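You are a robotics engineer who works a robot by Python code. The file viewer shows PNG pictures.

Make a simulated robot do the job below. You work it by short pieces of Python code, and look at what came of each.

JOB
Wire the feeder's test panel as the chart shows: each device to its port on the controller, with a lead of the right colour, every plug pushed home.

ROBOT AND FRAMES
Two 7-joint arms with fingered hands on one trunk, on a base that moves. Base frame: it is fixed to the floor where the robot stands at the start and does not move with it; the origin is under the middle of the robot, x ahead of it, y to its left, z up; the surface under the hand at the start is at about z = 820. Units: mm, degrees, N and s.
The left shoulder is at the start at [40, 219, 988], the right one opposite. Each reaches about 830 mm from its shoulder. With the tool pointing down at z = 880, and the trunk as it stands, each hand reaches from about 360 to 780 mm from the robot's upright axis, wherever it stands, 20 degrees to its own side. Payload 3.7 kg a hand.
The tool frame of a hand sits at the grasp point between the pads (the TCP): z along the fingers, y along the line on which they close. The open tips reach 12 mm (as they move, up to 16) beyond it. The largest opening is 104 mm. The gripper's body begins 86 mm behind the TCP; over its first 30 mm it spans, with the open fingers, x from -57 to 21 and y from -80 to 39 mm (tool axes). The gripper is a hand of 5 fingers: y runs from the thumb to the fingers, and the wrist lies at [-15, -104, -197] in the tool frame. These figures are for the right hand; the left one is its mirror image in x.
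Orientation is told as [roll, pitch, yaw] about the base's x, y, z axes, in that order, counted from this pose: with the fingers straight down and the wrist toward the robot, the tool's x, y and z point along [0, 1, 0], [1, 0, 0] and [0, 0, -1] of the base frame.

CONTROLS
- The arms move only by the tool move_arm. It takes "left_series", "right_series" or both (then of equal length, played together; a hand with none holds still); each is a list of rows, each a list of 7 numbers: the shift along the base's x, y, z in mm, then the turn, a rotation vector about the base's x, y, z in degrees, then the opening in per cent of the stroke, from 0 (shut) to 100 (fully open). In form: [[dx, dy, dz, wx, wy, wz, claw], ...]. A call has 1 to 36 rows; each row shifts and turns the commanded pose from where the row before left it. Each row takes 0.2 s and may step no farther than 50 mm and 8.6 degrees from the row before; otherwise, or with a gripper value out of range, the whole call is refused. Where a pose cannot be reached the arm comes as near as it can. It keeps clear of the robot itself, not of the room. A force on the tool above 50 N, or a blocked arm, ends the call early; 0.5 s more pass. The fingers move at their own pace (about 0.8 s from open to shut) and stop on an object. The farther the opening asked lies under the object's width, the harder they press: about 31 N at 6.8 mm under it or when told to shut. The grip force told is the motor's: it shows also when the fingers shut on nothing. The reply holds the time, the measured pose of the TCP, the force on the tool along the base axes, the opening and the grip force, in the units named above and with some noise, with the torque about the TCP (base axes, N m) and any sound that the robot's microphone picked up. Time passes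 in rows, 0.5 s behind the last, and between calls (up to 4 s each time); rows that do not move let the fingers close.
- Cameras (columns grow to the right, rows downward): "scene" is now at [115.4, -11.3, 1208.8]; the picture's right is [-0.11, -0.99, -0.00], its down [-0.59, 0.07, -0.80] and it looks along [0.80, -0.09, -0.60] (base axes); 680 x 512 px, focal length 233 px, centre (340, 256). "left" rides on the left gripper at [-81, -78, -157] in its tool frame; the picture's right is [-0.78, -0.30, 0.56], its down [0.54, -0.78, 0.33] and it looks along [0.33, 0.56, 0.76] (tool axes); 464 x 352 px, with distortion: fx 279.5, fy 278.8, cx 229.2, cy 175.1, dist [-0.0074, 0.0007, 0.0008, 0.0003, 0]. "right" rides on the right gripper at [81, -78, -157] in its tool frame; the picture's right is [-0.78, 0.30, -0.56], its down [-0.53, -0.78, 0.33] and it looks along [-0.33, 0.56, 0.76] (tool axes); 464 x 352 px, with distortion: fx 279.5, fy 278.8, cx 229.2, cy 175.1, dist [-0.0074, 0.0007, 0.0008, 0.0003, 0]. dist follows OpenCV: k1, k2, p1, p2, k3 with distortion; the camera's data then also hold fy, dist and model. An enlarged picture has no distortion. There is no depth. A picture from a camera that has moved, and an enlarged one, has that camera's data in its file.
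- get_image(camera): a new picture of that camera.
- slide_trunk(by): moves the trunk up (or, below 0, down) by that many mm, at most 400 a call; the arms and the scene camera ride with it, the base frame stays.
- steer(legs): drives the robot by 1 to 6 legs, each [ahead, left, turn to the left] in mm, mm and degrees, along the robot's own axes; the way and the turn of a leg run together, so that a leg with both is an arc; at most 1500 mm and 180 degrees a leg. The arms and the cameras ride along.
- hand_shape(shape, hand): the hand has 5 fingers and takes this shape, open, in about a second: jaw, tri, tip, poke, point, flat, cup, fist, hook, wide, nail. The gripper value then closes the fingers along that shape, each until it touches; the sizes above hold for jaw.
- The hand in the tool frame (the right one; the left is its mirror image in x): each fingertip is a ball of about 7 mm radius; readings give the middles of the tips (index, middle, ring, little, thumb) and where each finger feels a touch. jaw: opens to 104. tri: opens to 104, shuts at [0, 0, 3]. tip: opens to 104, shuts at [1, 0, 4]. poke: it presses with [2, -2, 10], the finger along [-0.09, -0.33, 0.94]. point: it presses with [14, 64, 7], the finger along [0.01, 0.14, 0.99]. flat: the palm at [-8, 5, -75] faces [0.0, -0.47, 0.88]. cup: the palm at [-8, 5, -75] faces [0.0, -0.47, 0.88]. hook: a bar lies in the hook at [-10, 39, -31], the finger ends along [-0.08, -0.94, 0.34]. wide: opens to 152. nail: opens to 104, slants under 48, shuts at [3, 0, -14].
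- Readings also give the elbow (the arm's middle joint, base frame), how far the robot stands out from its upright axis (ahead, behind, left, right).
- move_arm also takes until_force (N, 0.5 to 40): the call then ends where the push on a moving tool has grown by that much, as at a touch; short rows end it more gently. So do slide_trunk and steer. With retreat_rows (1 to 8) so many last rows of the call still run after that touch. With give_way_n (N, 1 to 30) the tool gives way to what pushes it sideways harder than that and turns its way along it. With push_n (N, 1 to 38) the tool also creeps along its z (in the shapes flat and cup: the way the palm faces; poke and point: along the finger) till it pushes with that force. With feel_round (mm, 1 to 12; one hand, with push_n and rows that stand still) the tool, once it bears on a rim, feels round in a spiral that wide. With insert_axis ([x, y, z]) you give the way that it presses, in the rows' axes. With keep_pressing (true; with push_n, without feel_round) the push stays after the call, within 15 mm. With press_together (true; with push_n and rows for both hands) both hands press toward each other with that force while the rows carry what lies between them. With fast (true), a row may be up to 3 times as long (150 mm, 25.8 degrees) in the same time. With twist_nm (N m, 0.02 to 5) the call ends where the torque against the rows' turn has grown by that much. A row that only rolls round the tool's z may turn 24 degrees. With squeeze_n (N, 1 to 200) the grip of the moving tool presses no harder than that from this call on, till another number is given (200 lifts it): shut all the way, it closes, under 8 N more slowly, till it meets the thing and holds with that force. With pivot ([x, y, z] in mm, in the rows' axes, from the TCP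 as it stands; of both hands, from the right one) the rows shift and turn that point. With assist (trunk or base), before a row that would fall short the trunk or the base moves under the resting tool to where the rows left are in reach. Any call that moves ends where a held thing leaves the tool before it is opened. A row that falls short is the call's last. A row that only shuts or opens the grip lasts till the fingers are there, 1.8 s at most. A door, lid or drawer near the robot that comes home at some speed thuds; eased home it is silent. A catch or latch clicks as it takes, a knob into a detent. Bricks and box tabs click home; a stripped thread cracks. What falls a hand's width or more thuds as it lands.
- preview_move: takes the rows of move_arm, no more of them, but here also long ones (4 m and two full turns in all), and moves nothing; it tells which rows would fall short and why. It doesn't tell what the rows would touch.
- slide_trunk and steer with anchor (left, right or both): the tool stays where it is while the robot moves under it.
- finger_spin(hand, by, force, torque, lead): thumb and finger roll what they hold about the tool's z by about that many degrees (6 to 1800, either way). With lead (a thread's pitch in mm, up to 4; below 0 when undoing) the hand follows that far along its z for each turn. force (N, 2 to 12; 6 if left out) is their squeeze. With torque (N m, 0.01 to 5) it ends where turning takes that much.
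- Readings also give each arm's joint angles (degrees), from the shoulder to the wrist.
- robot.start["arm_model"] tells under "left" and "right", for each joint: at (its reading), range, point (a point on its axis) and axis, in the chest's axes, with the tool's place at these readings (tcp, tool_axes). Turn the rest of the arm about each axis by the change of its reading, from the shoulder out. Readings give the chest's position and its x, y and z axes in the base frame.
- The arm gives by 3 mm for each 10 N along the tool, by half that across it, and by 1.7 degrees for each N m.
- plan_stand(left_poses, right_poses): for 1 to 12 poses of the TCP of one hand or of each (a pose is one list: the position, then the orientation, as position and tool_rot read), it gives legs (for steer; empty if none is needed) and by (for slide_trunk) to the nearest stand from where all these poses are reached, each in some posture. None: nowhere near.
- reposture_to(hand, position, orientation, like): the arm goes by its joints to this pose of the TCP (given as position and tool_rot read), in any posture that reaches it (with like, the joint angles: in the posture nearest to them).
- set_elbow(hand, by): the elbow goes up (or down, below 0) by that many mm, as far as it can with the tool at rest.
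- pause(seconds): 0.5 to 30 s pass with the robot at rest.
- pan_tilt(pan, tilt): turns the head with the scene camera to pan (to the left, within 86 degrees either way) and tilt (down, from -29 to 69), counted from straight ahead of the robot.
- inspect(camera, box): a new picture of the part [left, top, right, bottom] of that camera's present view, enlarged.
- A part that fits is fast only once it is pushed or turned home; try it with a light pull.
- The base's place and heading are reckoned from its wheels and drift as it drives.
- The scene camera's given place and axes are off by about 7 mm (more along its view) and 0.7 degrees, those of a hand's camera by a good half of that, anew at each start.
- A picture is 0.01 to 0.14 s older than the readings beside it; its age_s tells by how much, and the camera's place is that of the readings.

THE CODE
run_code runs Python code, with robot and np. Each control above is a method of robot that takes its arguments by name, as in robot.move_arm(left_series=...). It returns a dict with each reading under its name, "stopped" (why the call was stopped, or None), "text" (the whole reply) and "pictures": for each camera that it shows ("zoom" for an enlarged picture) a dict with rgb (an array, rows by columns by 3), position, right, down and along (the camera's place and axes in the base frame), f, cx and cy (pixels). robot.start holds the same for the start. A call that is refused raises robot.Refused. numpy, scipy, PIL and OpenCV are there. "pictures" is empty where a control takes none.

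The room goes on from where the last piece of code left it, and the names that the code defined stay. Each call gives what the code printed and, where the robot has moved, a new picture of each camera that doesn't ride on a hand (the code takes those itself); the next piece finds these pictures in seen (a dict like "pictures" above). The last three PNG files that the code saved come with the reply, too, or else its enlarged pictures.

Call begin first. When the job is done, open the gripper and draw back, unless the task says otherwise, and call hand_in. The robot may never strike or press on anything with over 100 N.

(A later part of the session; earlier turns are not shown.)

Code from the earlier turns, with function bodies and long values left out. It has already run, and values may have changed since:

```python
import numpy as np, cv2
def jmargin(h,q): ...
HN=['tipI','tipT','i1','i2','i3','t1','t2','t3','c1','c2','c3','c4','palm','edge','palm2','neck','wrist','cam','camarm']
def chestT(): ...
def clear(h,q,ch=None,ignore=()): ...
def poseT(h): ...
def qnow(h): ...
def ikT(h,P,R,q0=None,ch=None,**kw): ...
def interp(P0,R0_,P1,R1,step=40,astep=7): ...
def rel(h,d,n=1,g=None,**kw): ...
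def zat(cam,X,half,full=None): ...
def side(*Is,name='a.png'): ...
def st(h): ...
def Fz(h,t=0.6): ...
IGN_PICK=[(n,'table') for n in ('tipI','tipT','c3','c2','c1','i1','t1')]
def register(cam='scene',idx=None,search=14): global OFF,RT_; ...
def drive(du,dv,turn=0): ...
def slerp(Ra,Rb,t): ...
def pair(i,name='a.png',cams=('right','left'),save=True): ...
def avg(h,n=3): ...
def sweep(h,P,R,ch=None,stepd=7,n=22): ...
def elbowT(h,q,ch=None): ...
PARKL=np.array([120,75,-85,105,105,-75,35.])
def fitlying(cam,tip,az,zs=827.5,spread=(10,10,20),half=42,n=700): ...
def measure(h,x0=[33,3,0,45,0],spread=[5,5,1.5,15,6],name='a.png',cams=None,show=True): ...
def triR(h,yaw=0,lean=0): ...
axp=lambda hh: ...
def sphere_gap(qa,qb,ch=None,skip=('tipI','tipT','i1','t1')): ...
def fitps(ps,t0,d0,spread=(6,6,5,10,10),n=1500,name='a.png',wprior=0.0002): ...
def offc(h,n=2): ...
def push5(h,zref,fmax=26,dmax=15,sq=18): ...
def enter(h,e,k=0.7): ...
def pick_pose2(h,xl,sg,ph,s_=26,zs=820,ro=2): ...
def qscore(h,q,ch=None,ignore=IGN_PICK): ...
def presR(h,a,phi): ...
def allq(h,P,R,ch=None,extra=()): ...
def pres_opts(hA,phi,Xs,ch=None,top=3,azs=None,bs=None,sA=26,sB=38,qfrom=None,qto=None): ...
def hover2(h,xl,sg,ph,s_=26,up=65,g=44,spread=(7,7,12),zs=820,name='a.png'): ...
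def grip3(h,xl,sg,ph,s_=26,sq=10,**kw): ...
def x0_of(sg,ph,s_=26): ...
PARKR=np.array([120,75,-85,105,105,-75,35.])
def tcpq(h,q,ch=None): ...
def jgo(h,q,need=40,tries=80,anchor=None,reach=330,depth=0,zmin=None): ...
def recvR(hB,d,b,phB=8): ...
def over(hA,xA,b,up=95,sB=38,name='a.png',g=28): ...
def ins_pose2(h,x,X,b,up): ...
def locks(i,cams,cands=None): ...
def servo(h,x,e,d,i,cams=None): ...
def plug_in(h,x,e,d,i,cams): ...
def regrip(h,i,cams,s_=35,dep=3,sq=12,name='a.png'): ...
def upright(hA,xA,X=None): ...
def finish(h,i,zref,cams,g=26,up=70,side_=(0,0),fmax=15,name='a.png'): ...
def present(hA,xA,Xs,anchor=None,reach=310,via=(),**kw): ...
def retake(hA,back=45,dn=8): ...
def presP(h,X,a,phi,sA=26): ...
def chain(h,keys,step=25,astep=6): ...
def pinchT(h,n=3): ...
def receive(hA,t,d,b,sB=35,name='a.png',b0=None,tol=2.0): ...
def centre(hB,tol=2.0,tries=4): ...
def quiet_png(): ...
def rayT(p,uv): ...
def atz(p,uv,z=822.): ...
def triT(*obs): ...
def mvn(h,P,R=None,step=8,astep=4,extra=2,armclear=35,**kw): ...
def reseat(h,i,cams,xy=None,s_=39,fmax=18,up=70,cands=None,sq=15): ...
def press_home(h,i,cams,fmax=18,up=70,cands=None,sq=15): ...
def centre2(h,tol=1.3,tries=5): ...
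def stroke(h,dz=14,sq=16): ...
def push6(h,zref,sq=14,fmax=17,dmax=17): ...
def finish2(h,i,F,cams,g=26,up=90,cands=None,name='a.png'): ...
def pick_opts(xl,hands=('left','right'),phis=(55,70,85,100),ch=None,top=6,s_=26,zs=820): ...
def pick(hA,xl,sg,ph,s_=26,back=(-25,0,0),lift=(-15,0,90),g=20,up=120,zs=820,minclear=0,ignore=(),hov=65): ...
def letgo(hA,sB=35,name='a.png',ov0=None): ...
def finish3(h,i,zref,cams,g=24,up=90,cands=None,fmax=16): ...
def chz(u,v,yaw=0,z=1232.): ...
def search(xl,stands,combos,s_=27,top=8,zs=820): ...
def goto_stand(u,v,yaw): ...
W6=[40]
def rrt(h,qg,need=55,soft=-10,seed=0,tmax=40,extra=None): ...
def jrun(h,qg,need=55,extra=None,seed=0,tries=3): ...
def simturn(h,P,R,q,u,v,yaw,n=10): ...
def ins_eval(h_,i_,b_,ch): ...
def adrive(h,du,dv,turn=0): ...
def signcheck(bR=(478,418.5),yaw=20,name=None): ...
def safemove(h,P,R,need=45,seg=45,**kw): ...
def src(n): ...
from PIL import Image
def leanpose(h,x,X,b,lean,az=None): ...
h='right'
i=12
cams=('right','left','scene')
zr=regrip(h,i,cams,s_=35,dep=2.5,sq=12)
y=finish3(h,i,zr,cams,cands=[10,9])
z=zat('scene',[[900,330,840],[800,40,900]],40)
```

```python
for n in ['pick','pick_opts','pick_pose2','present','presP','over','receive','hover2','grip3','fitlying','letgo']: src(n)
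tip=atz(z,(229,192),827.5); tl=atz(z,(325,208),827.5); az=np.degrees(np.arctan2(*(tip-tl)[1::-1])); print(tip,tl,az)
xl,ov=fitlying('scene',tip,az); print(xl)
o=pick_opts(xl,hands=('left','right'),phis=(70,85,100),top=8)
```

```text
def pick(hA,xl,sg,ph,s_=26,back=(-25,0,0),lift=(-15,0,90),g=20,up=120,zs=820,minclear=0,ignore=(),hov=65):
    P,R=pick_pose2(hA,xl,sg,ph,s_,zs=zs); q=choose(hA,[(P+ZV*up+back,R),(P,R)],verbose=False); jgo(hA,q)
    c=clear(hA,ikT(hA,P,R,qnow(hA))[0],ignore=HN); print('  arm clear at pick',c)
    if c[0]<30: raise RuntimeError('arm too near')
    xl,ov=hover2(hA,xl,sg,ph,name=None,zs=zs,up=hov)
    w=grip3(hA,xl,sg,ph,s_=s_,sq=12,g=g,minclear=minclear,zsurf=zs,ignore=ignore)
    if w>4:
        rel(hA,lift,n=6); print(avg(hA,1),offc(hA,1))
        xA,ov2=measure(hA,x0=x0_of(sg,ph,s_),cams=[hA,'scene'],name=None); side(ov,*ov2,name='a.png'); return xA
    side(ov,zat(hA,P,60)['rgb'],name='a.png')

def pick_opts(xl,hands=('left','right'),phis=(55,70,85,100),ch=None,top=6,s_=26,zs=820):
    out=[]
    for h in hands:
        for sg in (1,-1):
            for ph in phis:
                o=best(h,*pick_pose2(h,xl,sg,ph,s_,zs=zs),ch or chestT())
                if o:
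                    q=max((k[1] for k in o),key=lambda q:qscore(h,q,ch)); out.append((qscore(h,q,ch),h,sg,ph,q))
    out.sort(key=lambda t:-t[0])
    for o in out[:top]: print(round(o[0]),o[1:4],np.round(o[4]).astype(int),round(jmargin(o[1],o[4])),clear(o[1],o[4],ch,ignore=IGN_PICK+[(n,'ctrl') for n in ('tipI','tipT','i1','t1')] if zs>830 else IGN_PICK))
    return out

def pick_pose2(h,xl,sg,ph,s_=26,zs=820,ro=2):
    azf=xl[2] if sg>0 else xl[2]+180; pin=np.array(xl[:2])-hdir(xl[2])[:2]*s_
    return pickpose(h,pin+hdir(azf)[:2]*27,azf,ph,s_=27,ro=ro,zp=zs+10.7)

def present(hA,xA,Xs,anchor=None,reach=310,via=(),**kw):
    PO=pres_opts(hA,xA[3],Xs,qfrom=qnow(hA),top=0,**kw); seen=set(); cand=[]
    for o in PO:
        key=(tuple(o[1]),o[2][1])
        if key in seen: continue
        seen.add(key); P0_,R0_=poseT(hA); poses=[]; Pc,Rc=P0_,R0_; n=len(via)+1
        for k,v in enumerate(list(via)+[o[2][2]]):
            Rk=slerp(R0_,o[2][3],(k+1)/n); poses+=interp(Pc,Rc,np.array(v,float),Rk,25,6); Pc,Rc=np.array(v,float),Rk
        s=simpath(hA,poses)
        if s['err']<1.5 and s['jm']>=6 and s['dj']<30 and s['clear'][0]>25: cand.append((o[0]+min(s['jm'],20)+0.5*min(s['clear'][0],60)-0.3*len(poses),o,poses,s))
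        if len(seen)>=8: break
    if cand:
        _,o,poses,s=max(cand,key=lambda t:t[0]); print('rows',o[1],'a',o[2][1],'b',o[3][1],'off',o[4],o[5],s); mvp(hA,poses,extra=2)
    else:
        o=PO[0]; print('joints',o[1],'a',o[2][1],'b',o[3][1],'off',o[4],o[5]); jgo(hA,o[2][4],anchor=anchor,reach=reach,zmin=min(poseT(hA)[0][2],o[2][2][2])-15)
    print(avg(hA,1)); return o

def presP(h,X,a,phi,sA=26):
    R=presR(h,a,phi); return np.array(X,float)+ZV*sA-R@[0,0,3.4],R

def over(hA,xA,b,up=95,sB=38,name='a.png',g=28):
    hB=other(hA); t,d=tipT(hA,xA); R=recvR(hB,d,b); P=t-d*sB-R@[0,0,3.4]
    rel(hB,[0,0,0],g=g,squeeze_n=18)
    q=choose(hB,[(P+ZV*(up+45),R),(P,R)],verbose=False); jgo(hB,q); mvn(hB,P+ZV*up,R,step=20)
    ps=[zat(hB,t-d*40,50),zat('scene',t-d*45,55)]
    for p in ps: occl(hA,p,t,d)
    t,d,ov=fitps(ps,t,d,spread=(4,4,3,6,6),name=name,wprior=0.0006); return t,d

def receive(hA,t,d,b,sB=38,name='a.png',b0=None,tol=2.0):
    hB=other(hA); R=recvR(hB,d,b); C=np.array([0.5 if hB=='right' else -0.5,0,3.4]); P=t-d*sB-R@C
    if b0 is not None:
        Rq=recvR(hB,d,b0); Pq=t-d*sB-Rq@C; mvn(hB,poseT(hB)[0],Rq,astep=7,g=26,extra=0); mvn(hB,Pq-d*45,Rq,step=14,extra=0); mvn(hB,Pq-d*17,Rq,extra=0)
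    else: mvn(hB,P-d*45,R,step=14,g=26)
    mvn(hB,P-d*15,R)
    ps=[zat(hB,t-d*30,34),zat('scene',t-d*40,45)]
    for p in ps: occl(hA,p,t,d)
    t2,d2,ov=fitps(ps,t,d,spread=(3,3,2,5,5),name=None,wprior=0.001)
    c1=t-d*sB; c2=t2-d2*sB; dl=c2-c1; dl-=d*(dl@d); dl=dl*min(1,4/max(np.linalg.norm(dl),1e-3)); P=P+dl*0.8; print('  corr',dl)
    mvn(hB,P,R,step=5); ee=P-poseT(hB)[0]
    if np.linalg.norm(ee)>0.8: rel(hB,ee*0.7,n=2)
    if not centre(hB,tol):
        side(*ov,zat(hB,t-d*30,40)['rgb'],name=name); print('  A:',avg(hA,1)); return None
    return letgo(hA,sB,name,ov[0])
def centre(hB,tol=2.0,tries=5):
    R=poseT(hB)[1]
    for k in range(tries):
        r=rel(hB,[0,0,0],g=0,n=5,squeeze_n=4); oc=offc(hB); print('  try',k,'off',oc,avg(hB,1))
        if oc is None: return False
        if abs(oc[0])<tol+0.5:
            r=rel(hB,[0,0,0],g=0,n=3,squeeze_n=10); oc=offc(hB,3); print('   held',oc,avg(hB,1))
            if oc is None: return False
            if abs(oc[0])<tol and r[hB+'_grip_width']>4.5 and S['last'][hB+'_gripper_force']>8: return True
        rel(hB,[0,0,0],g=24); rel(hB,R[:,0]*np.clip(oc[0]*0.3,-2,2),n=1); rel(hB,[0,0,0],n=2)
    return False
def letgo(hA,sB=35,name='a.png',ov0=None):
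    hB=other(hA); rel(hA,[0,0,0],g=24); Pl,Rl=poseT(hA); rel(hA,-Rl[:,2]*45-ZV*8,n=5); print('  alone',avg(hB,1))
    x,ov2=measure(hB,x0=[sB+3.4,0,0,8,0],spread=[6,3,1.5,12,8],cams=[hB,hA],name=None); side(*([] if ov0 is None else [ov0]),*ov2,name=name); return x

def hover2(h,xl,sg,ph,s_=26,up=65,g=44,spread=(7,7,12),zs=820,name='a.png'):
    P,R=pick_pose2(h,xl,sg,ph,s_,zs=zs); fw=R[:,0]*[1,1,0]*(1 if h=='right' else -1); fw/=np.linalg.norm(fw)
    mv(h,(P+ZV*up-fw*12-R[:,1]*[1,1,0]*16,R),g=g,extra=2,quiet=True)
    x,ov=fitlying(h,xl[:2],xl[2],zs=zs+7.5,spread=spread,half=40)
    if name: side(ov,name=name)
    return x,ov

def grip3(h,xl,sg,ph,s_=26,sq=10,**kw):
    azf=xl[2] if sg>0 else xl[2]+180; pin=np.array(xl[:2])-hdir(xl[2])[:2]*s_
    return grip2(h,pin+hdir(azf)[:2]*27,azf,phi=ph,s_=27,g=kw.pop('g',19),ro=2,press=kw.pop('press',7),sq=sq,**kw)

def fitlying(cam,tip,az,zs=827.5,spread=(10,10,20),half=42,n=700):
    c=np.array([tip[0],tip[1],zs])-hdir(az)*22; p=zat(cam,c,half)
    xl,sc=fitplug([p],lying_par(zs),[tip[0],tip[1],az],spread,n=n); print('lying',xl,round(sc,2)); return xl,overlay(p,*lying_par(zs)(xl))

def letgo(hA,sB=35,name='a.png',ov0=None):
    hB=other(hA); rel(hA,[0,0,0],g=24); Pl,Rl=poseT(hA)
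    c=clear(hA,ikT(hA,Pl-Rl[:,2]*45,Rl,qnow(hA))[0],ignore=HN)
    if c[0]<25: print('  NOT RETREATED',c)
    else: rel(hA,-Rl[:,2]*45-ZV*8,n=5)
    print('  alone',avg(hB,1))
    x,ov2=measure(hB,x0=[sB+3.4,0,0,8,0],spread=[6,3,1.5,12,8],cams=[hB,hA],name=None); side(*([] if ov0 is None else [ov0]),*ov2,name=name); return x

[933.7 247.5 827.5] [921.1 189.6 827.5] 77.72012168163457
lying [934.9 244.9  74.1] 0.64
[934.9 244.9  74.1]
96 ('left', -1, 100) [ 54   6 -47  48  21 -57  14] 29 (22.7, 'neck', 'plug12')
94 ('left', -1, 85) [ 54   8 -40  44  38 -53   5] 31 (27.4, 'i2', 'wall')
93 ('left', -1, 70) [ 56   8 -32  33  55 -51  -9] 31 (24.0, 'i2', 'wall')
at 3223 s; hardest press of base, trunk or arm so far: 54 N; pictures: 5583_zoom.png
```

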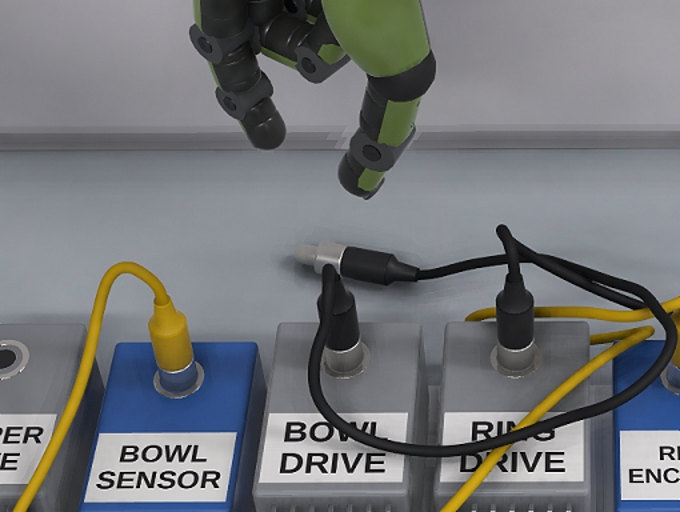

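```python
print(PARKL,PARKR,W6); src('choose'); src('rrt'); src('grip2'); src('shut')
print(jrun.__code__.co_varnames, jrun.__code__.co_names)
P,R=poseT('right'); mvn('right',P+[-30,-20,70],R,step=15); mvn('right',P+[-110,-200,130],R,step=25); st('right')
```

```text
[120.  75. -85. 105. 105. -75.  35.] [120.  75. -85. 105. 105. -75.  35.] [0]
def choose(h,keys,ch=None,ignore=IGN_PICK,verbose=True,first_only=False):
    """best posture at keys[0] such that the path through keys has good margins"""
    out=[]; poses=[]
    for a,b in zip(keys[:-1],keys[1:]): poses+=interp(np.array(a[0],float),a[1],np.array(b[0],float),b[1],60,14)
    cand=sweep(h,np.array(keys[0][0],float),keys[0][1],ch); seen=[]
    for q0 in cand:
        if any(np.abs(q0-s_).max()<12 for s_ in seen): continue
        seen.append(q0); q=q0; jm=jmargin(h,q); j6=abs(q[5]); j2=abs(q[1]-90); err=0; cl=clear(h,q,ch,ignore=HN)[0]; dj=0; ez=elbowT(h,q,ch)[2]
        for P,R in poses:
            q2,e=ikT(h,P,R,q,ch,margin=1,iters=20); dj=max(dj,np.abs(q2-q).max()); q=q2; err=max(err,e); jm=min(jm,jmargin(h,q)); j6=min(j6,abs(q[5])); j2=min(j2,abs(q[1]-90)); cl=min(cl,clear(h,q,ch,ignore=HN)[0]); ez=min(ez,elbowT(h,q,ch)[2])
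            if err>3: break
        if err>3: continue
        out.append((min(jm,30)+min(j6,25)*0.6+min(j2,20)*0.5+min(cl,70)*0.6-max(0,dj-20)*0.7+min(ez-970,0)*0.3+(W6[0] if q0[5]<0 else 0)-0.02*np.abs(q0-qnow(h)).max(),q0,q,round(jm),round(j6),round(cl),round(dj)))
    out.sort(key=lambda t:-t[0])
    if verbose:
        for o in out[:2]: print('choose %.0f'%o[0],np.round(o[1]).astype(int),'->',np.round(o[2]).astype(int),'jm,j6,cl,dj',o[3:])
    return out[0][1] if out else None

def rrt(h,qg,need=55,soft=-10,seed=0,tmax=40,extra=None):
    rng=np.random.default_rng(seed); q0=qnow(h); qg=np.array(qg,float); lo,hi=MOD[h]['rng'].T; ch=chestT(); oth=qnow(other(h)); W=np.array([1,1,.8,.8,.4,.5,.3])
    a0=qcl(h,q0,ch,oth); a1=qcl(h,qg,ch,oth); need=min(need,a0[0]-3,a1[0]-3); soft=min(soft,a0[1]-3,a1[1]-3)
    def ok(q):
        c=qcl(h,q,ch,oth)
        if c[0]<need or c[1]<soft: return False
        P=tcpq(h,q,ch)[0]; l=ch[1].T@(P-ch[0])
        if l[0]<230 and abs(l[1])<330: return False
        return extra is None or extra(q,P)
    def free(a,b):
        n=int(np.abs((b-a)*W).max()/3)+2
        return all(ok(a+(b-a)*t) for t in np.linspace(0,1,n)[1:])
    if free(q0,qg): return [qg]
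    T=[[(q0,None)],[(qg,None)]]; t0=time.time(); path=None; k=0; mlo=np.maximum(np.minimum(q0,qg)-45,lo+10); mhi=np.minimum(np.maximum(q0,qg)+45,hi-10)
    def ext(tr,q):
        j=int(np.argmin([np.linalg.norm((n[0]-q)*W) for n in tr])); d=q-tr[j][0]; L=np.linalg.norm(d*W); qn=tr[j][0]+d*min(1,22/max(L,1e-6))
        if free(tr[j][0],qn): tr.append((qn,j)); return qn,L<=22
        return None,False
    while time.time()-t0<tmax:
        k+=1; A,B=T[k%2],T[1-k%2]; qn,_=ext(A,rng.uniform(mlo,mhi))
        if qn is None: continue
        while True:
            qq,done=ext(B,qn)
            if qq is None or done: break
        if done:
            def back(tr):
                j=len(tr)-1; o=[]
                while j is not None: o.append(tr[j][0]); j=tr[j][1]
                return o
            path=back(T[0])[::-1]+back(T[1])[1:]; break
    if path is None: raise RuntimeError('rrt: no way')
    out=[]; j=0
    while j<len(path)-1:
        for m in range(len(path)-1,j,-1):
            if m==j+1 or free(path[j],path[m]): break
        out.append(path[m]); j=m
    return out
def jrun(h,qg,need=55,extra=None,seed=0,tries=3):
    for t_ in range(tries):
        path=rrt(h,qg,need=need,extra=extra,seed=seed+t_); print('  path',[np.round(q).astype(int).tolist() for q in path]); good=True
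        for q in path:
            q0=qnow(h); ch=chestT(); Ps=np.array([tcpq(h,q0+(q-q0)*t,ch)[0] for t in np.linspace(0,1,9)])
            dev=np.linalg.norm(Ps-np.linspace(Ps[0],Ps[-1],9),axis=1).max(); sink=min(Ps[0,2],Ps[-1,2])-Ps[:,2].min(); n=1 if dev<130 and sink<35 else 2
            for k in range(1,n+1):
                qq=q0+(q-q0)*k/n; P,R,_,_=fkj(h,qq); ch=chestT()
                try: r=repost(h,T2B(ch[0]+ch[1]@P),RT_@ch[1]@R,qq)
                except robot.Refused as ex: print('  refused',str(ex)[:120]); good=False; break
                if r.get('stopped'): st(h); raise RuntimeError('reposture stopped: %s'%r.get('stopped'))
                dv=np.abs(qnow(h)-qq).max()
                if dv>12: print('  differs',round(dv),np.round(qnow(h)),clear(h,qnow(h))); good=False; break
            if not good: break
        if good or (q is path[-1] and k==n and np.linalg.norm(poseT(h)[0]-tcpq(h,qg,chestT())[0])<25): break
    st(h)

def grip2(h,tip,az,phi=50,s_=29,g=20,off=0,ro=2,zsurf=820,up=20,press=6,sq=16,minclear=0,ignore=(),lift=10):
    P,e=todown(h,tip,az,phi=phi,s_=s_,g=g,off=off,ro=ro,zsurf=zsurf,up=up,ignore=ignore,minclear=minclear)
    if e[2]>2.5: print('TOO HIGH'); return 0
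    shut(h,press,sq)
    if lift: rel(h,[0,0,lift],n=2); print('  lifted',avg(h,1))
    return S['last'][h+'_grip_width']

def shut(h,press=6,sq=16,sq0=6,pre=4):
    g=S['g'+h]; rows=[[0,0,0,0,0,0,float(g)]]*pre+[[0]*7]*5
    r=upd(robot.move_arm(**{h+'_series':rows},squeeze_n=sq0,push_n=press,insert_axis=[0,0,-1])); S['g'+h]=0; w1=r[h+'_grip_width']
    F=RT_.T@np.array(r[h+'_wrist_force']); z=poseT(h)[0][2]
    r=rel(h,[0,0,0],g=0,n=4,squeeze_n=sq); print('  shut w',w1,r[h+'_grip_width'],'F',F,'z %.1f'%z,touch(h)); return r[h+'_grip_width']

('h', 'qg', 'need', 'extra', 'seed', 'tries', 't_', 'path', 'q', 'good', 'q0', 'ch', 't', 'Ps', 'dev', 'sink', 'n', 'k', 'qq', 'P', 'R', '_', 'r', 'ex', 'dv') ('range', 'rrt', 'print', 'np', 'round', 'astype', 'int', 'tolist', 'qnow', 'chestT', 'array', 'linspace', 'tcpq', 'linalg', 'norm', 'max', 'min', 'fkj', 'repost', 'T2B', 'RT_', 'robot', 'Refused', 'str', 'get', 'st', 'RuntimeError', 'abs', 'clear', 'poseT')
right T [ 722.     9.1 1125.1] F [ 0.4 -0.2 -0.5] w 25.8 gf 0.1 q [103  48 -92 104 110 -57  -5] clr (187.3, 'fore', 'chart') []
at 3227 s; hardest press of base, trunk or arm so far: 54 N; pictures: scene
```

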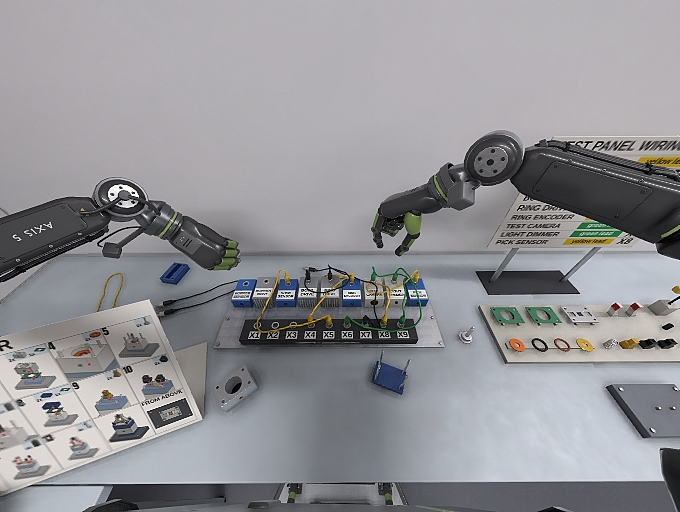

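```python
hA='left'; sg=-1; ph=88
P,R=pick_pose2(hA,xl,sg,ph,26); print(P)
for q in sweep(hA,P,R)[::3]: print(np.round(q).astype(int),round(jmargin(hA,q)),clear(hA,q,ignore=HN),clear(hA,q,ignore=IGN_PICK),np.round(elbowT(hA,q)))
print('present')
for X in [(800,200,1060),(770,200,1060),(780,230,1050)]:
  for a in (-60,-75,-90):
    Pp,Rp=presP(hA,X,a,180-ph); S_=sweep(hA,Pp,Rp); S_=[q for q in S_ if q[5]<0]
    if not S_: print(X,a,'none'); continue
    q=max(S_,key=lambda q:min(jmargin(hA,q),25)+min(clear(hA,q)[0],70)); print(X,a,np.round(q).astype(int),round(jmargin(hA,q)),clear(hA,q))
```

```text
[928.  220.4 833.7]
[ 59  13 -60  45  48 -48  14] 36 (21.2, 'fore', 'sign') (21.2, 'fore', 'sign') [ 575.  384. 1082.]
[  57   11  -52   45 -138   50 -169] 3 (25.4, 'fore', 'sign') (25.4, 'fore', 'sign') [ 570.  376. 1072.]
[ 53   7 -37  45  32 -54   5] 30 (38.7, 'fore', 'sign') (28.2, 'i2', 'wall') [ 561.  357. 1055.]
[  57   11  -52   45 -138   51 -169] 3 (25.7, 'fore', 'sign') (25.7, 'fore', 'sign') [ 570.  376. 1071.]
[ 48  -4  -7  45  10 -59  -9] 19 (64.8, 'fore', 'plug12') (28.2, 'i2', 'wall') [ 549.  307. 1038.]
[ 52 -19  33  45 161  57 152] 3 (64.8, 'fore', 'plug12') (28.2, 'i2', 'wall') [ 549.  240. 1059.]
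[ 50 -15  24  45 -12 -58 -24] 8 (64.8, 'fore', 'plug12') (28.2, 'i2', 'wall') [ 548.  255. 1050.]
[ 52 -19  33  45 161  57 152] 3 (64.8, 'fore', 'plug12') (28.2, 'i2', 'wall') [ 549.  241. 1059.]
[ 62  14 -68  45  53 -46  17] 37 (19.2, 'fore', 'sign') (19.2, 'fore', 'sign') [ 579.  389. 1093.]
[  65   15  -76   45 -122   43 -161] 11 (18.6, 'fore', 'sign') (18.6, 'fore', 'sign') [ 584.  393. 1104.]
[ 70  15 -91  45  69 -38  23] 38 (22.5, 'fore', 'sign') (22.5, 'fore', 'sign') [ 593.  396. 1128.]
[  73   15  -99   45 -105   35 -155] 17 (28.0, 'fore', 'sign') (28.0, 'fore', 'sign') [ 598.  395. 1140.]
[  78   14 -114   45   87  -30   27] 33 (45.4, 'fore', 'sign') (28.2, 'i2', 'wall') [ 605.  388. 1163.]
[  81   12 -121   45  -87   27 -153] 19 (55.8, 'fore', 'sign') (28.0, 'i2', 'wall') [ 608.  382. 1173.]
[  85    9 -135   45  108  -22   24] 12 (64.8, 'fore', 'plug12') (28.2, 'i2', 'wall') [ 613.  369. 1190.]
[  86    8 -140   45  -64   19 -158] 7 (64.9, 'fore', 'plug12') (28.1, 'i2', 'wall') [ 615.  361. 1197.]
present
(800, 200, 1060) -60 [  98   37 -136   72 -146  -76  142] 11 (52.7, 'fore', 'sign')
(800, 200, 1060) -75 [  93   25 -139   48 -146 -100  147] 8 (69.3, 'fore', 'sign')
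(800, 200, 1060) -90 none
(770, 200, 1060) -60 [  99   43 -132   81 -150  -71  141] 14 (37.4, 'fore', 'sign')
(770, 200, 1060) -75 [  96   32 -135   62 -152  -93  146] 12 (63.1, 'fore', 'sign')
(770, 200, 1060) -90 none
(780, 230, 1050) -60 [  97   43 -134   75 -150  -77  141] 13 (37.1, 'fore', 'sign')
(780, 230, 1050) -75 [  93   31 -137   54 -151 -100  145] 10 (57.5, 'fore', 'sign')
(780, 230, 1050) -90 none
at 3227 s; hardest press of base, trunk or arm so far: 54 N; pictures: none, as the robot has not moved
```

```python
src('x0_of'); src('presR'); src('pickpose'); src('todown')
print(x0_of(sg,ph))
for X in [(800,200,1060),(770,200,1060),(780,230,1050)]:
  for a in (-60,-75,-90):
    Pp,Rp=presP(hA,X,a,x0_of(sg,ph)[3]); S_=sweep(hA,Pp,Rp); S_=[q for q in S_ if q[5]<0]
    if not S_: print(X,a,'none'); continue
    q=max(S_,key=lambda q:min(jmargin(hA,q),25)+min(clear(hA,q)[0],70)); print(X,a,np.round(q).astype(int),round(jmargin(hA,q)),clear(hA,q))
```

```text
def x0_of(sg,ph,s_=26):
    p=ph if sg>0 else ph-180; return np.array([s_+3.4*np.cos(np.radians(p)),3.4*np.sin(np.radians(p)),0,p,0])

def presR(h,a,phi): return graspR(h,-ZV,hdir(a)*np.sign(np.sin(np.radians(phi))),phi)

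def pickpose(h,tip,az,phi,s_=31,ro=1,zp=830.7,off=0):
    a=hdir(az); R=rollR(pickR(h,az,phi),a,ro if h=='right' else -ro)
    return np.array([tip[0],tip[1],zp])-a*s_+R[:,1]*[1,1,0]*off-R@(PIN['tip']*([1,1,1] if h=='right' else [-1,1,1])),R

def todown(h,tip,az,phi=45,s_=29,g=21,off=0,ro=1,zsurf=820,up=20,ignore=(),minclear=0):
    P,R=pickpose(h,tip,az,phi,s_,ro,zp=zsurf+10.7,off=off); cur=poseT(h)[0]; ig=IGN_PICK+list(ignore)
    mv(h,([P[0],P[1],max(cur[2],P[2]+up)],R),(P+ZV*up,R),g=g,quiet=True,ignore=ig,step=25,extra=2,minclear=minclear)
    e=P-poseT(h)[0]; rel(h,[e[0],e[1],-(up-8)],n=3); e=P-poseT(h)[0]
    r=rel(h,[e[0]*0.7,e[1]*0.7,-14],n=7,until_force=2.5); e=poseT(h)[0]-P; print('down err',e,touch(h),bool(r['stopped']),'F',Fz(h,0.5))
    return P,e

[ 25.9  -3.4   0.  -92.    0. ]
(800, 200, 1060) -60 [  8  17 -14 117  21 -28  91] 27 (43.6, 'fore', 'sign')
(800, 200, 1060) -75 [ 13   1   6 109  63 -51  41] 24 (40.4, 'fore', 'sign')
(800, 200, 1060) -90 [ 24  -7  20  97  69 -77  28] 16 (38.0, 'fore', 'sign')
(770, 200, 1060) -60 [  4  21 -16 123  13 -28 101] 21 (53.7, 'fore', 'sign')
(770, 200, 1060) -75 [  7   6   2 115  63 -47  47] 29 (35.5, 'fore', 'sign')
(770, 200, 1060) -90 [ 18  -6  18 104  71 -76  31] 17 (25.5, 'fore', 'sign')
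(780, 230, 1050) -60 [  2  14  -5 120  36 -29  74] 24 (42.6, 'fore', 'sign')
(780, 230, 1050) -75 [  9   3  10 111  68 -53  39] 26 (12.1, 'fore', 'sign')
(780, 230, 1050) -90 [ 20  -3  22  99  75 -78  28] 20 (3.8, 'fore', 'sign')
at 3227 s; hardest press of base, trunk or arm so far: 54 N; pictures: none, as the robot has not moved
```

```python
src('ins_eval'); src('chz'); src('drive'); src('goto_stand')
for v in (30,55,80):
    ch=chz(270,v,0,1211)
    print('v',v,[(b,ins_eval('right',1,b,ch)) for b in (50,70,90)])
    for q in [q for q in sweep(hA,P,R,ch) if q[5]<0][::3]: print('   pick',np.round(q).astype(int),round(jmargin(hA,q)),clear(hA,q,ch,ignore=HN))
    for X,a in [((790,170,1050),-75),((790,170,1050),-90)]:
        Pp,Rp=presP(hA,X,a,-92); S_=sweep(hA,Pp,Rp,ch)
        q=max(S_,key=lambda q:min(jmargin(hA,q),25)+min(clear(hA,q,ch)[0],70)); print('  ',X,a,np.round(q).astype(int),round(jmargin(hA,q)),clear(hA,q,ch))
```

```text
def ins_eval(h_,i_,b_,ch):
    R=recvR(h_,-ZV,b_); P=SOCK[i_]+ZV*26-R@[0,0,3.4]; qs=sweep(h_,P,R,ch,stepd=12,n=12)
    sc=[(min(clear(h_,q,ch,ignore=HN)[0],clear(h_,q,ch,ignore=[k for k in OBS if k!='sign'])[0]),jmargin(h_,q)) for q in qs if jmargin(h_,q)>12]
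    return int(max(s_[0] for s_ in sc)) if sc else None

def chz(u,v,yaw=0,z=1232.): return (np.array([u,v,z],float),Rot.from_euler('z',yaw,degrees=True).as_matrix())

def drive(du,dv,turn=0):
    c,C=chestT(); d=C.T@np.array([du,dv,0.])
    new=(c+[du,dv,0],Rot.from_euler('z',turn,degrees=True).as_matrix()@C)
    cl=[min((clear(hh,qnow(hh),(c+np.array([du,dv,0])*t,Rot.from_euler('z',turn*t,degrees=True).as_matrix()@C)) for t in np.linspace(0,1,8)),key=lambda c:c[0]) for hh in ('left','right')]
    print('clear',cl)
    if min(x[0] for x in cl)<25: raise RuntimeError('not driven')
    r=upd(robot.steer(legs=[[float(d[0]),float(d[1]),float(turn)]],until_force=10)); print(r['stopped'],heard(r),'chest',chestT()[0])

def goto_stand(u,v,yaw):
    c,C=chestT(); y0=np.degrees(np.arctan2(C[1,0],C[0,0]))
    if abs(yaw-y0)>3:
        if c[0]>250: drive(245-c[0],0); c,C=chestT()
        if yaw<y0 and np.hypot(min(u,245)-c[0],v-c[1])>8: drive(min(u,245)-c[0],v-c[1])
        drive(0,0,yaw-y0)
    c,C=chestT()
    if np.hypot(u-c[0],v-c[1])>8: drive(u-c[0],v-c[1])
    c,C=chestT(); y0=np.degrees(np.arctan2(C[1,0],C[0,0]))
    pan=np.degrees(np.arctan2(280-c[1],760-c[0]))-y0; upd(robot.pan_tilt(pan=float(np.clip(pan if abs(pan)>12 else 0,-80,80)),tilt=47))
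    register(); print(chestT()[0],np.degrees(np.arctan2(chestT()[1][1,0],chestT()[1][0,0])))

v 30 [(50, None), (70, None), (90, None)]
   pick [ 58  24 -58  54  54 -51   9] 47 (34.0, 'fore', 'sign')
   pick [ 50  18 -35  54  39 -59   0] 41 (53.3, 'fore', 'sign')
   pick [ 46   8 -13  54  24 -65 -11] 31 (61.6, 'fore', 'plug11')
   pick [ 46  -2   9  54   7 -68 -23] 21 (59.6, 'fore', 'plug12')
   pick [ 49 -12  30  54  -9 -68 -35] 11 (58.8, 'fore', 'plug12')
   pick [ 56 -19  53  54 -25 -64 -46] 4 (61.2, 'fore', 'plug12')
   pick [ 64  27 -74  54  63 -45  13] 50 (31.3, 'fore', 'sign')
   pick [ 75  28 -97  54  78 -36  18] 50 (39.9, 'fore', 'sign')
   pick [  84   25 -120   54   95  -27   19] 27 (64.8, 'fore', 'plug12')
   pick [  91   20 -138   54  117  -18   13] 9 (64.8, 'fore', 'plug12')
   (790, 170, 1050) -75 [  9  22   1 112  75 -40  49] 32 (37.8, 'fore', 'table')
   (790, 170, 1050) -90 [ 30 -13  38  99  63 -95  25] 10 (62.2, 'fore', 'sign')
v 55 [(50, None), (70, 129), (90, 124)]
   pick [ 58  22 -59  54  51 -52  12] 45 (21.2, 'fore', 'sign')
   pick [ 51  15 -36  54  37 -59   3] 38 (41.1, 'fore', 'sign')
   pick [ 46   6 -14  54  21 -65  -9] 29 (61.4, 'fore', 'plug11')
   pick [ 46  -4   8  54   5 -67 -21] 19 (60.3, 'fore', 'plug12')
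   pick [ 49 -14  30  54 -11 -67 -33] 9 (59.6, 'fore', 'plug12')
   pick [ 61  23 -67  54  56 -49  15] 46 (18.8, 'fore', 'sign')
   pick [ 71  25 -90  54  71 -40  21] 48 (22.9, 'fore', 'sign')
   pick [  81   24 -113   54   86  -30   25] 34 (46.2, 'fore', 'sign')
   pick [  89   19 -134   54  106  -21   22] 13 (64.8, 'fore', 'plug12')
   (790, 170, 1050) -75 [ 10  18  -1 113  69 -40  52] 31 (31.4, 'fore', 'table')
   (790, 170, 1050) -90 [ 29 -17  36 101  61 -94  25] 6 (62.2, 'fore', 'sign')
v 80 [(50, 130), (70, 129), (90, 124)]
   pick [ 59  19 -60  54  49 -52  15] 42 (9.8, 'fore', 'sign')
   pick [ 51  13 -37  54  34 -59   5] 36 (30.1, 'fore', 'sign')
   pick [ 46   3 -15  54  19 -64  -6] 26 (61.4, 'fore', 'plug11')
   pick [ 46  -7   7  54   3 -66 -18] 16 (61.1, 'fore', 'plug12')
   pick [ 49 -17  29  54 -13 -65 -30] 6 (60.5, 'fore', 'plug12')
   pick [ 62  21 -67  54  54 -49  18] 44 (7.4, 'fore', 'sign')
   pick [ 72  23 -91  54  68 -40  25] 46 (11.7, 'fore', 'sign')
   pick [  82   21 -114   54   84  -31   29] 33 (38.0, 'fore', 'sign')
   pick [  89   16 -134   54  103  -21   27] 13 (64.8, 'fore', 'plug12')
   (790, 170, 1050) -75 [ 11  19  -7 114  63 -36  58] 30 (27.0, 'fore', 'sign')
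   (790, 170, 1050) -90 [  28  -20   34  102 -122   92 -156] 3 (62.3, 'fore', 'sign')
at 3227 s; hardest press of base, trunk or arm so far: 54 N; pictures: none, as the robot has not moved
```

```python
def simkeys(h,q,keys,ch=None,ig=HN):
    out=[]; w=(1e9,); jm=99
    for a,b in zip(keys[:-1],keys[1:]):
        for P_,R_ in interp(np.array(a[0],float),a[1],np.array(b[0],float),b[1],25,6):
            q,e=ikT(h,P_,R_,q,ch,margin=1); c=clear(h,q,ch,ignore=ig); jm=min(jm,jmargin(h,q))
            if c[0]<w[0]: w=c
        out.append((np.round(q).astype(int).tolist(),round(e,1),round(jm),w)); w=(1e9,); jm=99
    return out
q0=ikT(hA,P,R,np.array([82,11,-124,45,95,-26,26.]))[0]; print(q0,clear(hA,q0,ignore=HN))
for X,a in [((790,200,1070),-75),((790,200,1070),-90),((770,180,1080),-80)]:
    Pp,Rp=presP(hA,X,a,-92)
    for o in simkeys(hA,q0,[(P,R),(P+[-15,0,90],R),(P+[-50,0,200],R),(Pp,Rp)]): print(X,a,o)
    print([ (np.round(q).astype(int).tolist(),round(clear(hA,q)[0])) for q in sweep(hA,Pp,Rp) if q[0]>60][::2])
```

```text
[  81.5   12.  -123.7   44.8   95.6  -25.8   26.4] (59.4, 'fore', 'sign')
(790, 200, 1070) -75 ([96, 18, -127, 63, 91, -30, 38], np.float64(0.0), 20, (69.5, 'fore', 'sign'))
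(790, 200, 1070) -75 ([112, 25, -126, 80, 92, -39, 43], np.float64(0.0), 19, (119.9, 'fore', 'sign'))
(790, 200, 1070) -75 ([26, 47, -39, 112, 19, -10, 124], np.float64(0.0), 21, (-13.5, 'fore', 'sign'))
[([63, 58, -88, 112, -60, -24, -138], -7), ([69, 58, -96, 112, -62, -27, -134], -6), ([75, 58, -103, 112, -63, -30, -131], -4)]
(790, 200, 1070) -90 ([96, 18, -127, 63, 91, -30, 38], np.float64(0.0), 20, (69.5, 'fore', 'sign'))
(790, 200, 1070) -90 ([112, 25, -126, 80, 92, -39, 43], np.float64(0.0), 19, (119.9, 'fore', 'sign'))
(790, 200, 1070) -90 ([40, 51, -51, 100, 154, -14, -1], np.float64(0.0), 10, (-37.5, 'fore', 'sign'))
[([61, 57, -81, 100, -141, -16, -58], -38), ([64, 57, -85, 100, -134, -18, -63], -37), ([68, 57, -91, 100, -128, -19, -68], -35), ([72, 57, -97, 100, -122, -22, -72], -33), ([77, 56, -103, 100, -116, -24, -76], -30), ([82, 56, -110, 100, -111, -27, -78], -26), ([87, 54, -116, 100, -107, -30, -81], -21), ([92, 53, -123, 100, -103, -33, -82], -16)]
(770, 180, 1080) -80 ([96, 18, -127, 63, 91, -30, 38], np.float64(0.0), 20, (69.5, 'fore', 'sign'))
(770, 180, 1080) -80 ([112, 25, -126, 80, 92, -39, 43], np.float64(0.0), 19, (119.9, 'fore', 'sign'))
(770, 180, 1080) -80 ([29, 48, -42, 114, 28, -9, 117], np.float64(0.0), 22, (-5.3, 'fore', 'sign'))
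[([63, 58, -86, 114, -62, -20, -137], 2), ([68, 58, -93, 114, -64, -23, -133], 3), ([74, 58, -101, 114, -65, -26, -129], 4)]
at 3227 s; hardest press of base, trunk or arm so far: 54 N; pictures: none, as the robot has not moved
```

```python
q1=np.array([112,25,-126,80,92,-39,43.]); K0=(P+[-50,0,200],R); res_=[]
for X in [(800,130,1080),(840,150,1080),(800,150,1140),(840,200,1130),(760,100,1100),(820,100,1120)]:
    for a in (-45,-60,-75,-90):
        Pp,Rp=presP(hA,X,a,-92); o=simkeys(hA,q1,[K0,(Pp,Rp)],ig=())[0]; print(X,a,o)
```

```text
(800, 130, 1080) -45 ([46, 31, -72, 118, -34, -70, 171], np.float64(0.0), 1, (1.6, 'fore', 'sign'))
(800, 130, 1080) -60 ([42, 38, -64, 117, -28, -45, 169], np.float64(0.0), 3, (10.0, 'fore', 'sign'))
(800, 130, 1080) -75 ([33, 37, -46, 111, 3, -19, 136], np.float64(0.0), 22, (-3.5, 'fore', 'sign'))
(800, 130, 1080) -90 ([47, 43, -60, 100, 131, -5, 21], np.float64(0.0), 23, (-23.3, 'fore', 'sign'))
(840, 150, 1080) -45 ([46, 32, -67, 112, -32, -62, 171], np.float64(0.0), 1, (2.5, 'fore', 'sign'))
(840, 150, 1080) -60 ([39, 36, -54, 110, -23, -35, 162], np.float64(0.0), 10, (-2.3, 'fore', 'sign'))
(840, 150, 1080) -75 ([37, 36, -45, 102, 20, -13, 122], np.float64(0.0), 22, (-19.8, 'fore', 'sign'))
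(840, 150, 1080) -90 ([50, 41, -57, 90, 145, -13, 8], np.float64(0.0), 19, (-40.2, 'fore', 'sign'))
(800, 150, 1140) -45 ([59, 36, -75, 125, -22, -75, 171], np.float64(0.0), 1, (4.9, 'fore', 'sign'))
(800, 150, 1140) -60 ([55, 45, -68, 123, -16, -49, 170], np.float64(0.0), 2, (20.3, 'fore', 'sign'))
(800, 150, 1140) -75 ([44, 45, -51, 116, 9, -23, 143], np.float64(0.0), 22, (12.5, 'fore', 'sign'))
(800, 150, 1140) -90 ([61, 50, -69, 104, 135, -3, 28], np.float64(0.0), 23, (4.1, 'fore', 'sign'))
(840, 200, 1130) -45 ([53, 42, -66, 119, -21, -61, 171], np.float64(0.0), 1, (15.0, 'fore', 'sign'))
(840, 200, 1130) -60 ([46, 47, -55, 115, -12, -35, 163], np.float64(0.0), 9, (10.6, 'fore', 'sign'))
(840, 200, 1130) -75 ([106, 48, -131, 106, 120, 35, 68], np.float64(0.0), 12, (48.6, 'fore', 'sign'))
(840, 200, 1130) -90 ([58, 50, -62, 92, 154, -16, 7], np.float64(0.0), 10, (-13.8, 'fore', 'sign'))
(760, 100, 1100) -45 ([53, 27, -81, 124, -33, -84, 171], np.float64(0.0), 1, (-4.7, 'fore', 'sign'))
(760, 100, 1100) -60 ([50, 37, -74, 125, -28, -58, 171], np.float64(0.1), 1, (6.6, 'fore', 'sign'))
(760, 100, 1100) -75 ([38, 38, -55, 120, -10, -29, 151], np.float64(0.0), 21, (14.7, 'fore', 'sign'))
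(760, 100, 1100) -90 ([94, 43, -120, 111, 113, 32, 64], np.float64(0.0), 22, (45.3, 'fore', 'sign'))
(820, 100, 1120) -45 ([58, 26, -76, 115, -26, -75, 171], np.float64(0.0), 1, (-5.5, 'fore', 'sign'))
(820, 100, 1120) -60 ([53, 34, -68, 114, -20, -50, 167], np.float64(0.0), 5, (1.2, 'fore', 'sign'))
(820, 100, 1120) -75 ([44, 34, -52, 109, 4, -25, 141], np.float64(0.0), 22, (-3.9, 'fore', 'sign'))
(820, 100, 1120) -90 ([64, 41, -74, 98, 124, 1, 37], np.float64(0.0), 23, (-10.2, 'fore', 'sign'))
at 3227 s; hardest press of base, trunk or arm so far: 54 N; pictures: none, as the robot has not moved
```

```python
for u,v in ((265,20),(265,-10)):
    ch=chz(u,v,0,1211)
    for qs in ([46,8,-13,54,24,-65,-11],[84,25,-120,54,95,-27,19]):
        q0,e=ikT(hA,P,R,np.array(qs,float),ch); print(u,v,np.round(q0),round(e,1),clear(hA,q0,ch,ignore=HN))
        for X,a in [((800,160,1070),-75),((790,130,1070),-85)]:
            Pp,Rp=presP(hA,X,a,-92)
            print('    ',X,a,[(o[0],o[2],o[3][0]) for o in simkeys(hA,q0,[(P,R),(P+[-15,0,90],R),(P+[-50,0,200],R),(Pp,Rp)],ch)])
```

```text
265 20 [ 47.   9. -13.  52.  25. -64. -13.] 0.0 (62.4, 'fore', 'plug11')
     (800, 160, 1070) -75 [([49, 11, -12, 67, 25, -80, -7], 33, 81.7), ([54, 13, -11, 82, 26, -98, -2], 17, 83.6), ([26, -18, 34, 111, 54, -82, 31], 5, 57.5)]
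     (790, 130, 1070) -85 [([49, 11, -12, 67, 25, -80, -7], 33, 81.7), ([54, 13, -11, 82, 26, -98, -2], 17, 83.6), ([28, -17, 32, 106, 58, -88, 30], 6, 63.0)]
265 20 [  83.   25. -118.   52.   98.  -27.   15.] 0.0 (64.8, 'fore', 'plug12')
     (800, 160, 1070) -75 [([96, 32, -121, 67, 94, -33, 24], 26, 74.5), ([111, 38, -120, 82, 95, -44, 29], 26, 107.5), ([37, 60, -51, 111, 130, 4, 26], 28, 19.1)]
     (790, 130, 1070) -85 [([96, 32, -121, 67, 94, -33, 24], 26, 74.5), ([111, 38, -120, 82, 95, -44, 29], 26, 107.5), ([40, 57, -52, 106, 157, -8, -1], 7, 14.2)]
265 -10 [ 48.  11. -11.  51.  27. -64. -16.] 0.0 (62.8, 'fore', 'plug11')
     (800, 160, 1070) -75 [([49, 14, -11, 66, 27, -79, -10], 35, 81.3), ([54, 16, -9, 81, 29, -98, -4], 17, 96.6), ([27, -14, 37, 109, 57, -84, 31], 9, 56.6)]
     (790, 130, 1070) -85 [([49, 14, -11, 66, 27, -79, -10], 35, 81.3), ([54, 16, -9, 81, 29, -98, -4], 17, 96.6), ([29, -14, 35, 104, 61, -90, 30], 9, 61.9)]
265 -10 [  82.   28. -115.   51.  101.  -28.    7.] 0.1 (64.8, 'fore', 'plug12')
     (800, 160, 1070) -75 [([95, 35, -119, 66, 97, -34, 18], 28, 82.4), ([110, 42, -119, 81, 96, -44, 24], 27, 110.7), ([30, 61, -41, 109, 158, -3, -3], 6, 28.5)]
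     (790, 130, 1070) -85 [([95, 35, -119, 66, 97, -34, 18], 28, 82.4), ([110, 42, -119, 81, 96, -44, 24], 27, 110.7), ([38, 60, -48, 104, 163, -12, -6], 1, 24.6)]
at 3227 s; hardest press of base, trunk or arm so far: 54 N; pictures: none, as the robot has not moved
```

```python
drive(4,-92); register(); print(chestT()[0])
xl,ov=fitlying('scene',xl[:2],xl[2]); side(ov,name='a.png')
P,R=pick_pose2(hA,xl,sg,ph,26)
Ph=P+[-25,0,120]; qh,e=ikT(hA,Ph,R,np.array([49,11,-12,67,25,-80,-7.])); print(np.round(qh),e,clear(hA,qh))
path=rrt(hA,qh,need=55); print([np.round(q).astype(int).tolist() for q in path])
```

```text
clear [(56.6, 'cam', 'sign'), (133.4, 'fore', 'chart')]
None [] chest [ 263.4   18.4 1234.2]
register n 4 shift [-0.1  0.8] rot 0.04 res 0.11
[ 263.5   18.6 1234.2]
lying [934.  245.5  76. ] 0.8
[ 47.  12. -12.  72.  24. -82.  -4.] 0.002089014264595173 (43.3, 'tipT', 'plug12')
[[67, 26, -60, 94, 17, -30, 4], [55, 17, -46, 87, 24, -45, -5], [41, 17, -27, 81, 28, -54, 2], [47, 12, -12, 72, 24, -82, -4]]
at 3230 s; hardest press of base, trunk or arm so far: 54 N; pictures: scene, a.png
```

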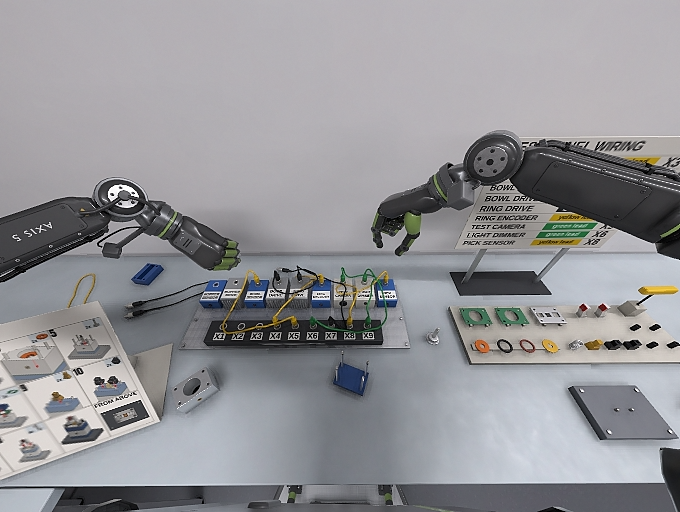

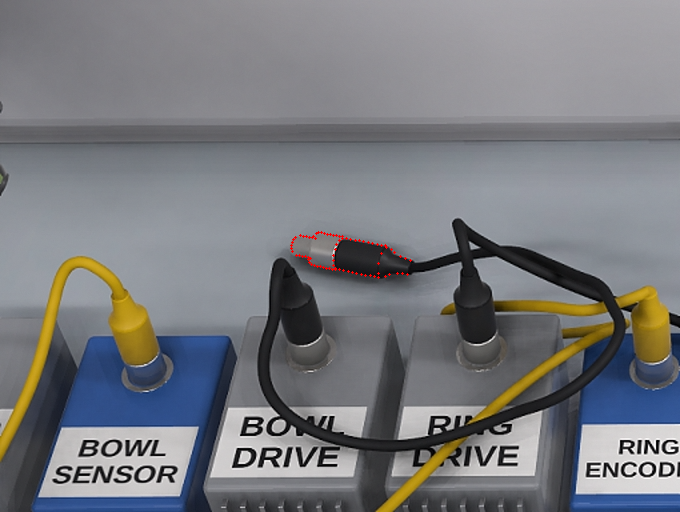

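```python
rel(hA,[0,0,0],g=26)
Ph=P+[-10,0,170]; qh,e=ikT(hA,Ph,R,np.array([49,11,-12,67,25,-80,-7.])); print(np.round(qh),e,clear(hA,qh))
jrun(hA,qh,need=55)
print(clear(hA,ikT(hA,P,R,qnow(hA))[0],ignore=HN))
```

```text
[ 55.  11. -12.  68.  24. -86.  -4.] 0.037332895814390275 (37.8, 'i2', 'wall')
  path [[60, 10, -15, 99, -13, -61, 23], [45, 14, -25, 94, -27, -84, 18], [55, 11, -12, 68, 24, -86, -4]]
  differs 71 [103.  44. -86. 100.   4. -66.  83.] (51.0, 'tipI', 'wall')
  path [[77, 58, -37, 64, 43, -90, 37], [68, 38, -44, 78, -2, -90, -4], [58, 22, -34, 68, 9, -89, -6], [55, 11, -12, 68, 24, -86, -4]]
left T [918.5 219.4 996.4] F [ 0.3 -0.3  0.6] w 24.3 gf 0.0 q [ 55  12 -12  69  24 -86  -4] clr (36.9, 'i2', 'wall') []
(63.7, 'fore', 'plug12')
at 3242 s; hardest press of base, trunk or arm so far: 54 N; pictures: scene
```

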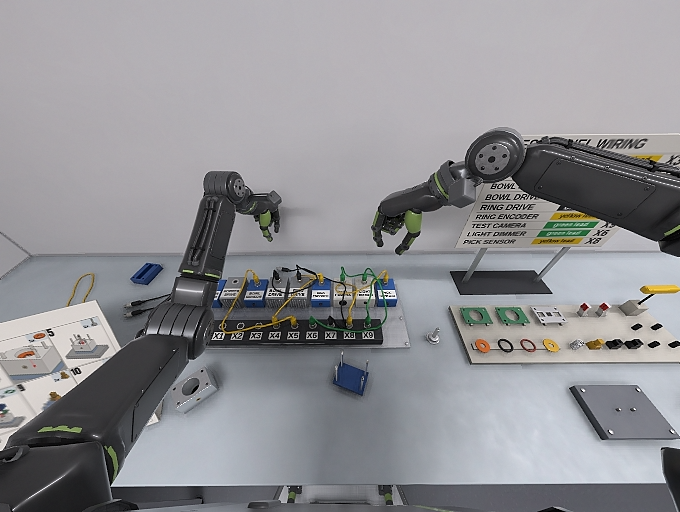

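```python
xl,ov=hover2(hA,xl,sg,ph,name=None,up=65,g=38); st(hA)
w=grip3(hA,xl,sg,ph,s_=26,sq=12,g=20)
if w>4:
    rel(hA,[0,0,60],n=5); print(avg(hA,1),offc(hA,1))
    xA,ov2=measure(hA,x0=x0_of(sg,ph,26),cams=[hA,'scene'],name=None); side(ov,*ov2,name='a.png')
else: side(ov,zat(hA,P,60)['rgb'],name='a.png')
st(hA)
```

```text
lying [934.5 248.1  76.8] 0.78
left T [916.5 236.3 899.7] F [ 1.  -0.7 -0.2] w 36.3 gf 0.1 q [ 46  13 -11  64  25 -73  -9] clr (39.6, 'i2', 'wall') []
down err [-0.  -1.  -0.9] [[-2.9, 18.7, 11.8], None, None, None, None] True F [-0.5 -0.6  2.8]
  shut w 9.5 9.4 F [2.2 0.5 7.7] z 832.8 [[-1.5, 9.4, 6.2], None, None, None, [-0.7, -6.9, 3.1]]
  lifted w 9.4 gf 12.0 tips [[-0.6, 11.0, 4.1], [-0.8, -12.7, 3.6]] touch [[-0.2, 7.0, 2.3], [-0.6, -7.5, 3.9]]
w 9.6 gf 12.5 tips [[-0.6, 11.0, 4.1], [0.1, -11.4, 2.3]] touch [[-0.6, 7.4, 4.3], [-0.2, -6.6, 2.8]] [-0.2  0.   0.8]
inhand [ 26.   -4.    1.3 -91.6   2.1] 1.22 w 9.4 gf 11.9
left T [927.8 223.8 897.8] F [0.1 0.3 0.7] w 9.4 gf 11.9 q [ 49  12 -16  60  26 -71  -5] clr (29.4, 'i2', 'wall') []
at 3255 s; hardest press of base, trunk or arm so far: 54 N; pictures: scene, a.png
```

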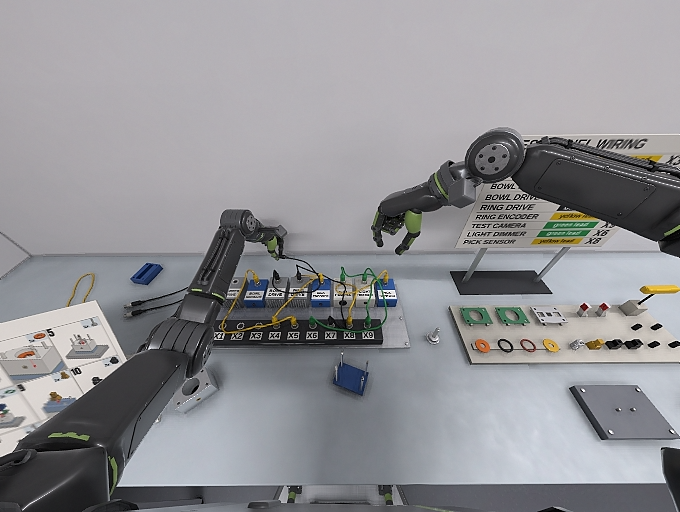

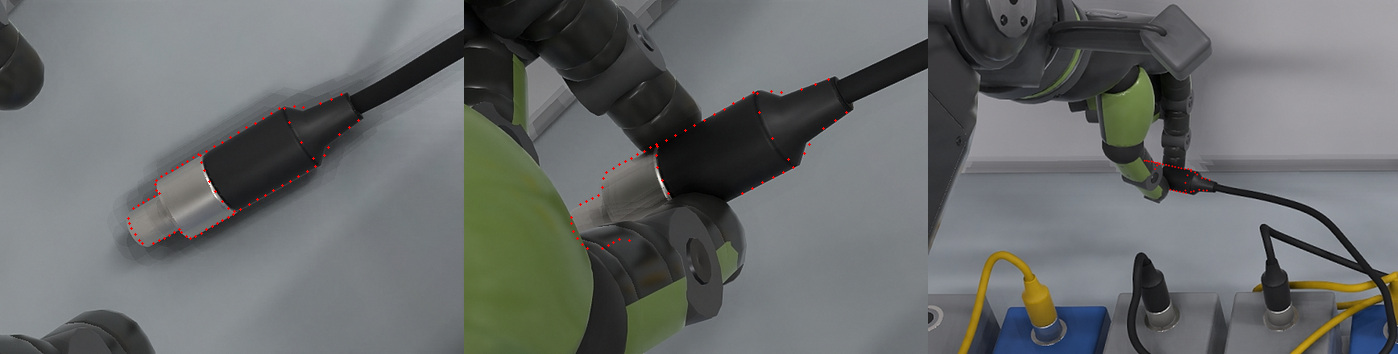

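```python
mvn(hA,[900,200,1010],R,step=14); st(hA)
mvn(hA,[850,190,1050],slerp(R,presP(hA,(800,150,1070),-80,xA[3])[1],0.25),step=14); st(hA)
z=zat('scene',[[830,250,880],[830,20,880],[850,190,1060]],35); Image.fromarray(z['rgb']).save('a.png'); print(offc(hA))
Pp,Rp=presP(hA,(800,150,1050),-80,xA[3]); print(simkeys(hA,qnow(hA),[poseT(hA),(Pp,Rp)]))
```

```text
left T [ 900.9  199.5 1010.3] F [0.1 0.7 0.6] w 9.3 gf 12.9 q [ 53  13 -16  76  26 -90   2] clr (57.5, 'i2', 'wall') []
left T [ 849.2  191.8 1050. ] F [-0.5 -0.7 -0.2] w 9.3 gf 12.0 q [ 44  13  -1  92  38 -96  12] clr (82.0, 'fore', 'sign') []
[0.2 0.  1. ]
[([22, -12, 30, 104, 63, -78, 27], np.float64(0.0), 11, (55.0, 'fore', 'alu'))]
at 3261 s; hardest press of base, trunk or arm so far: 54 N; pictures: scene, a.png
```

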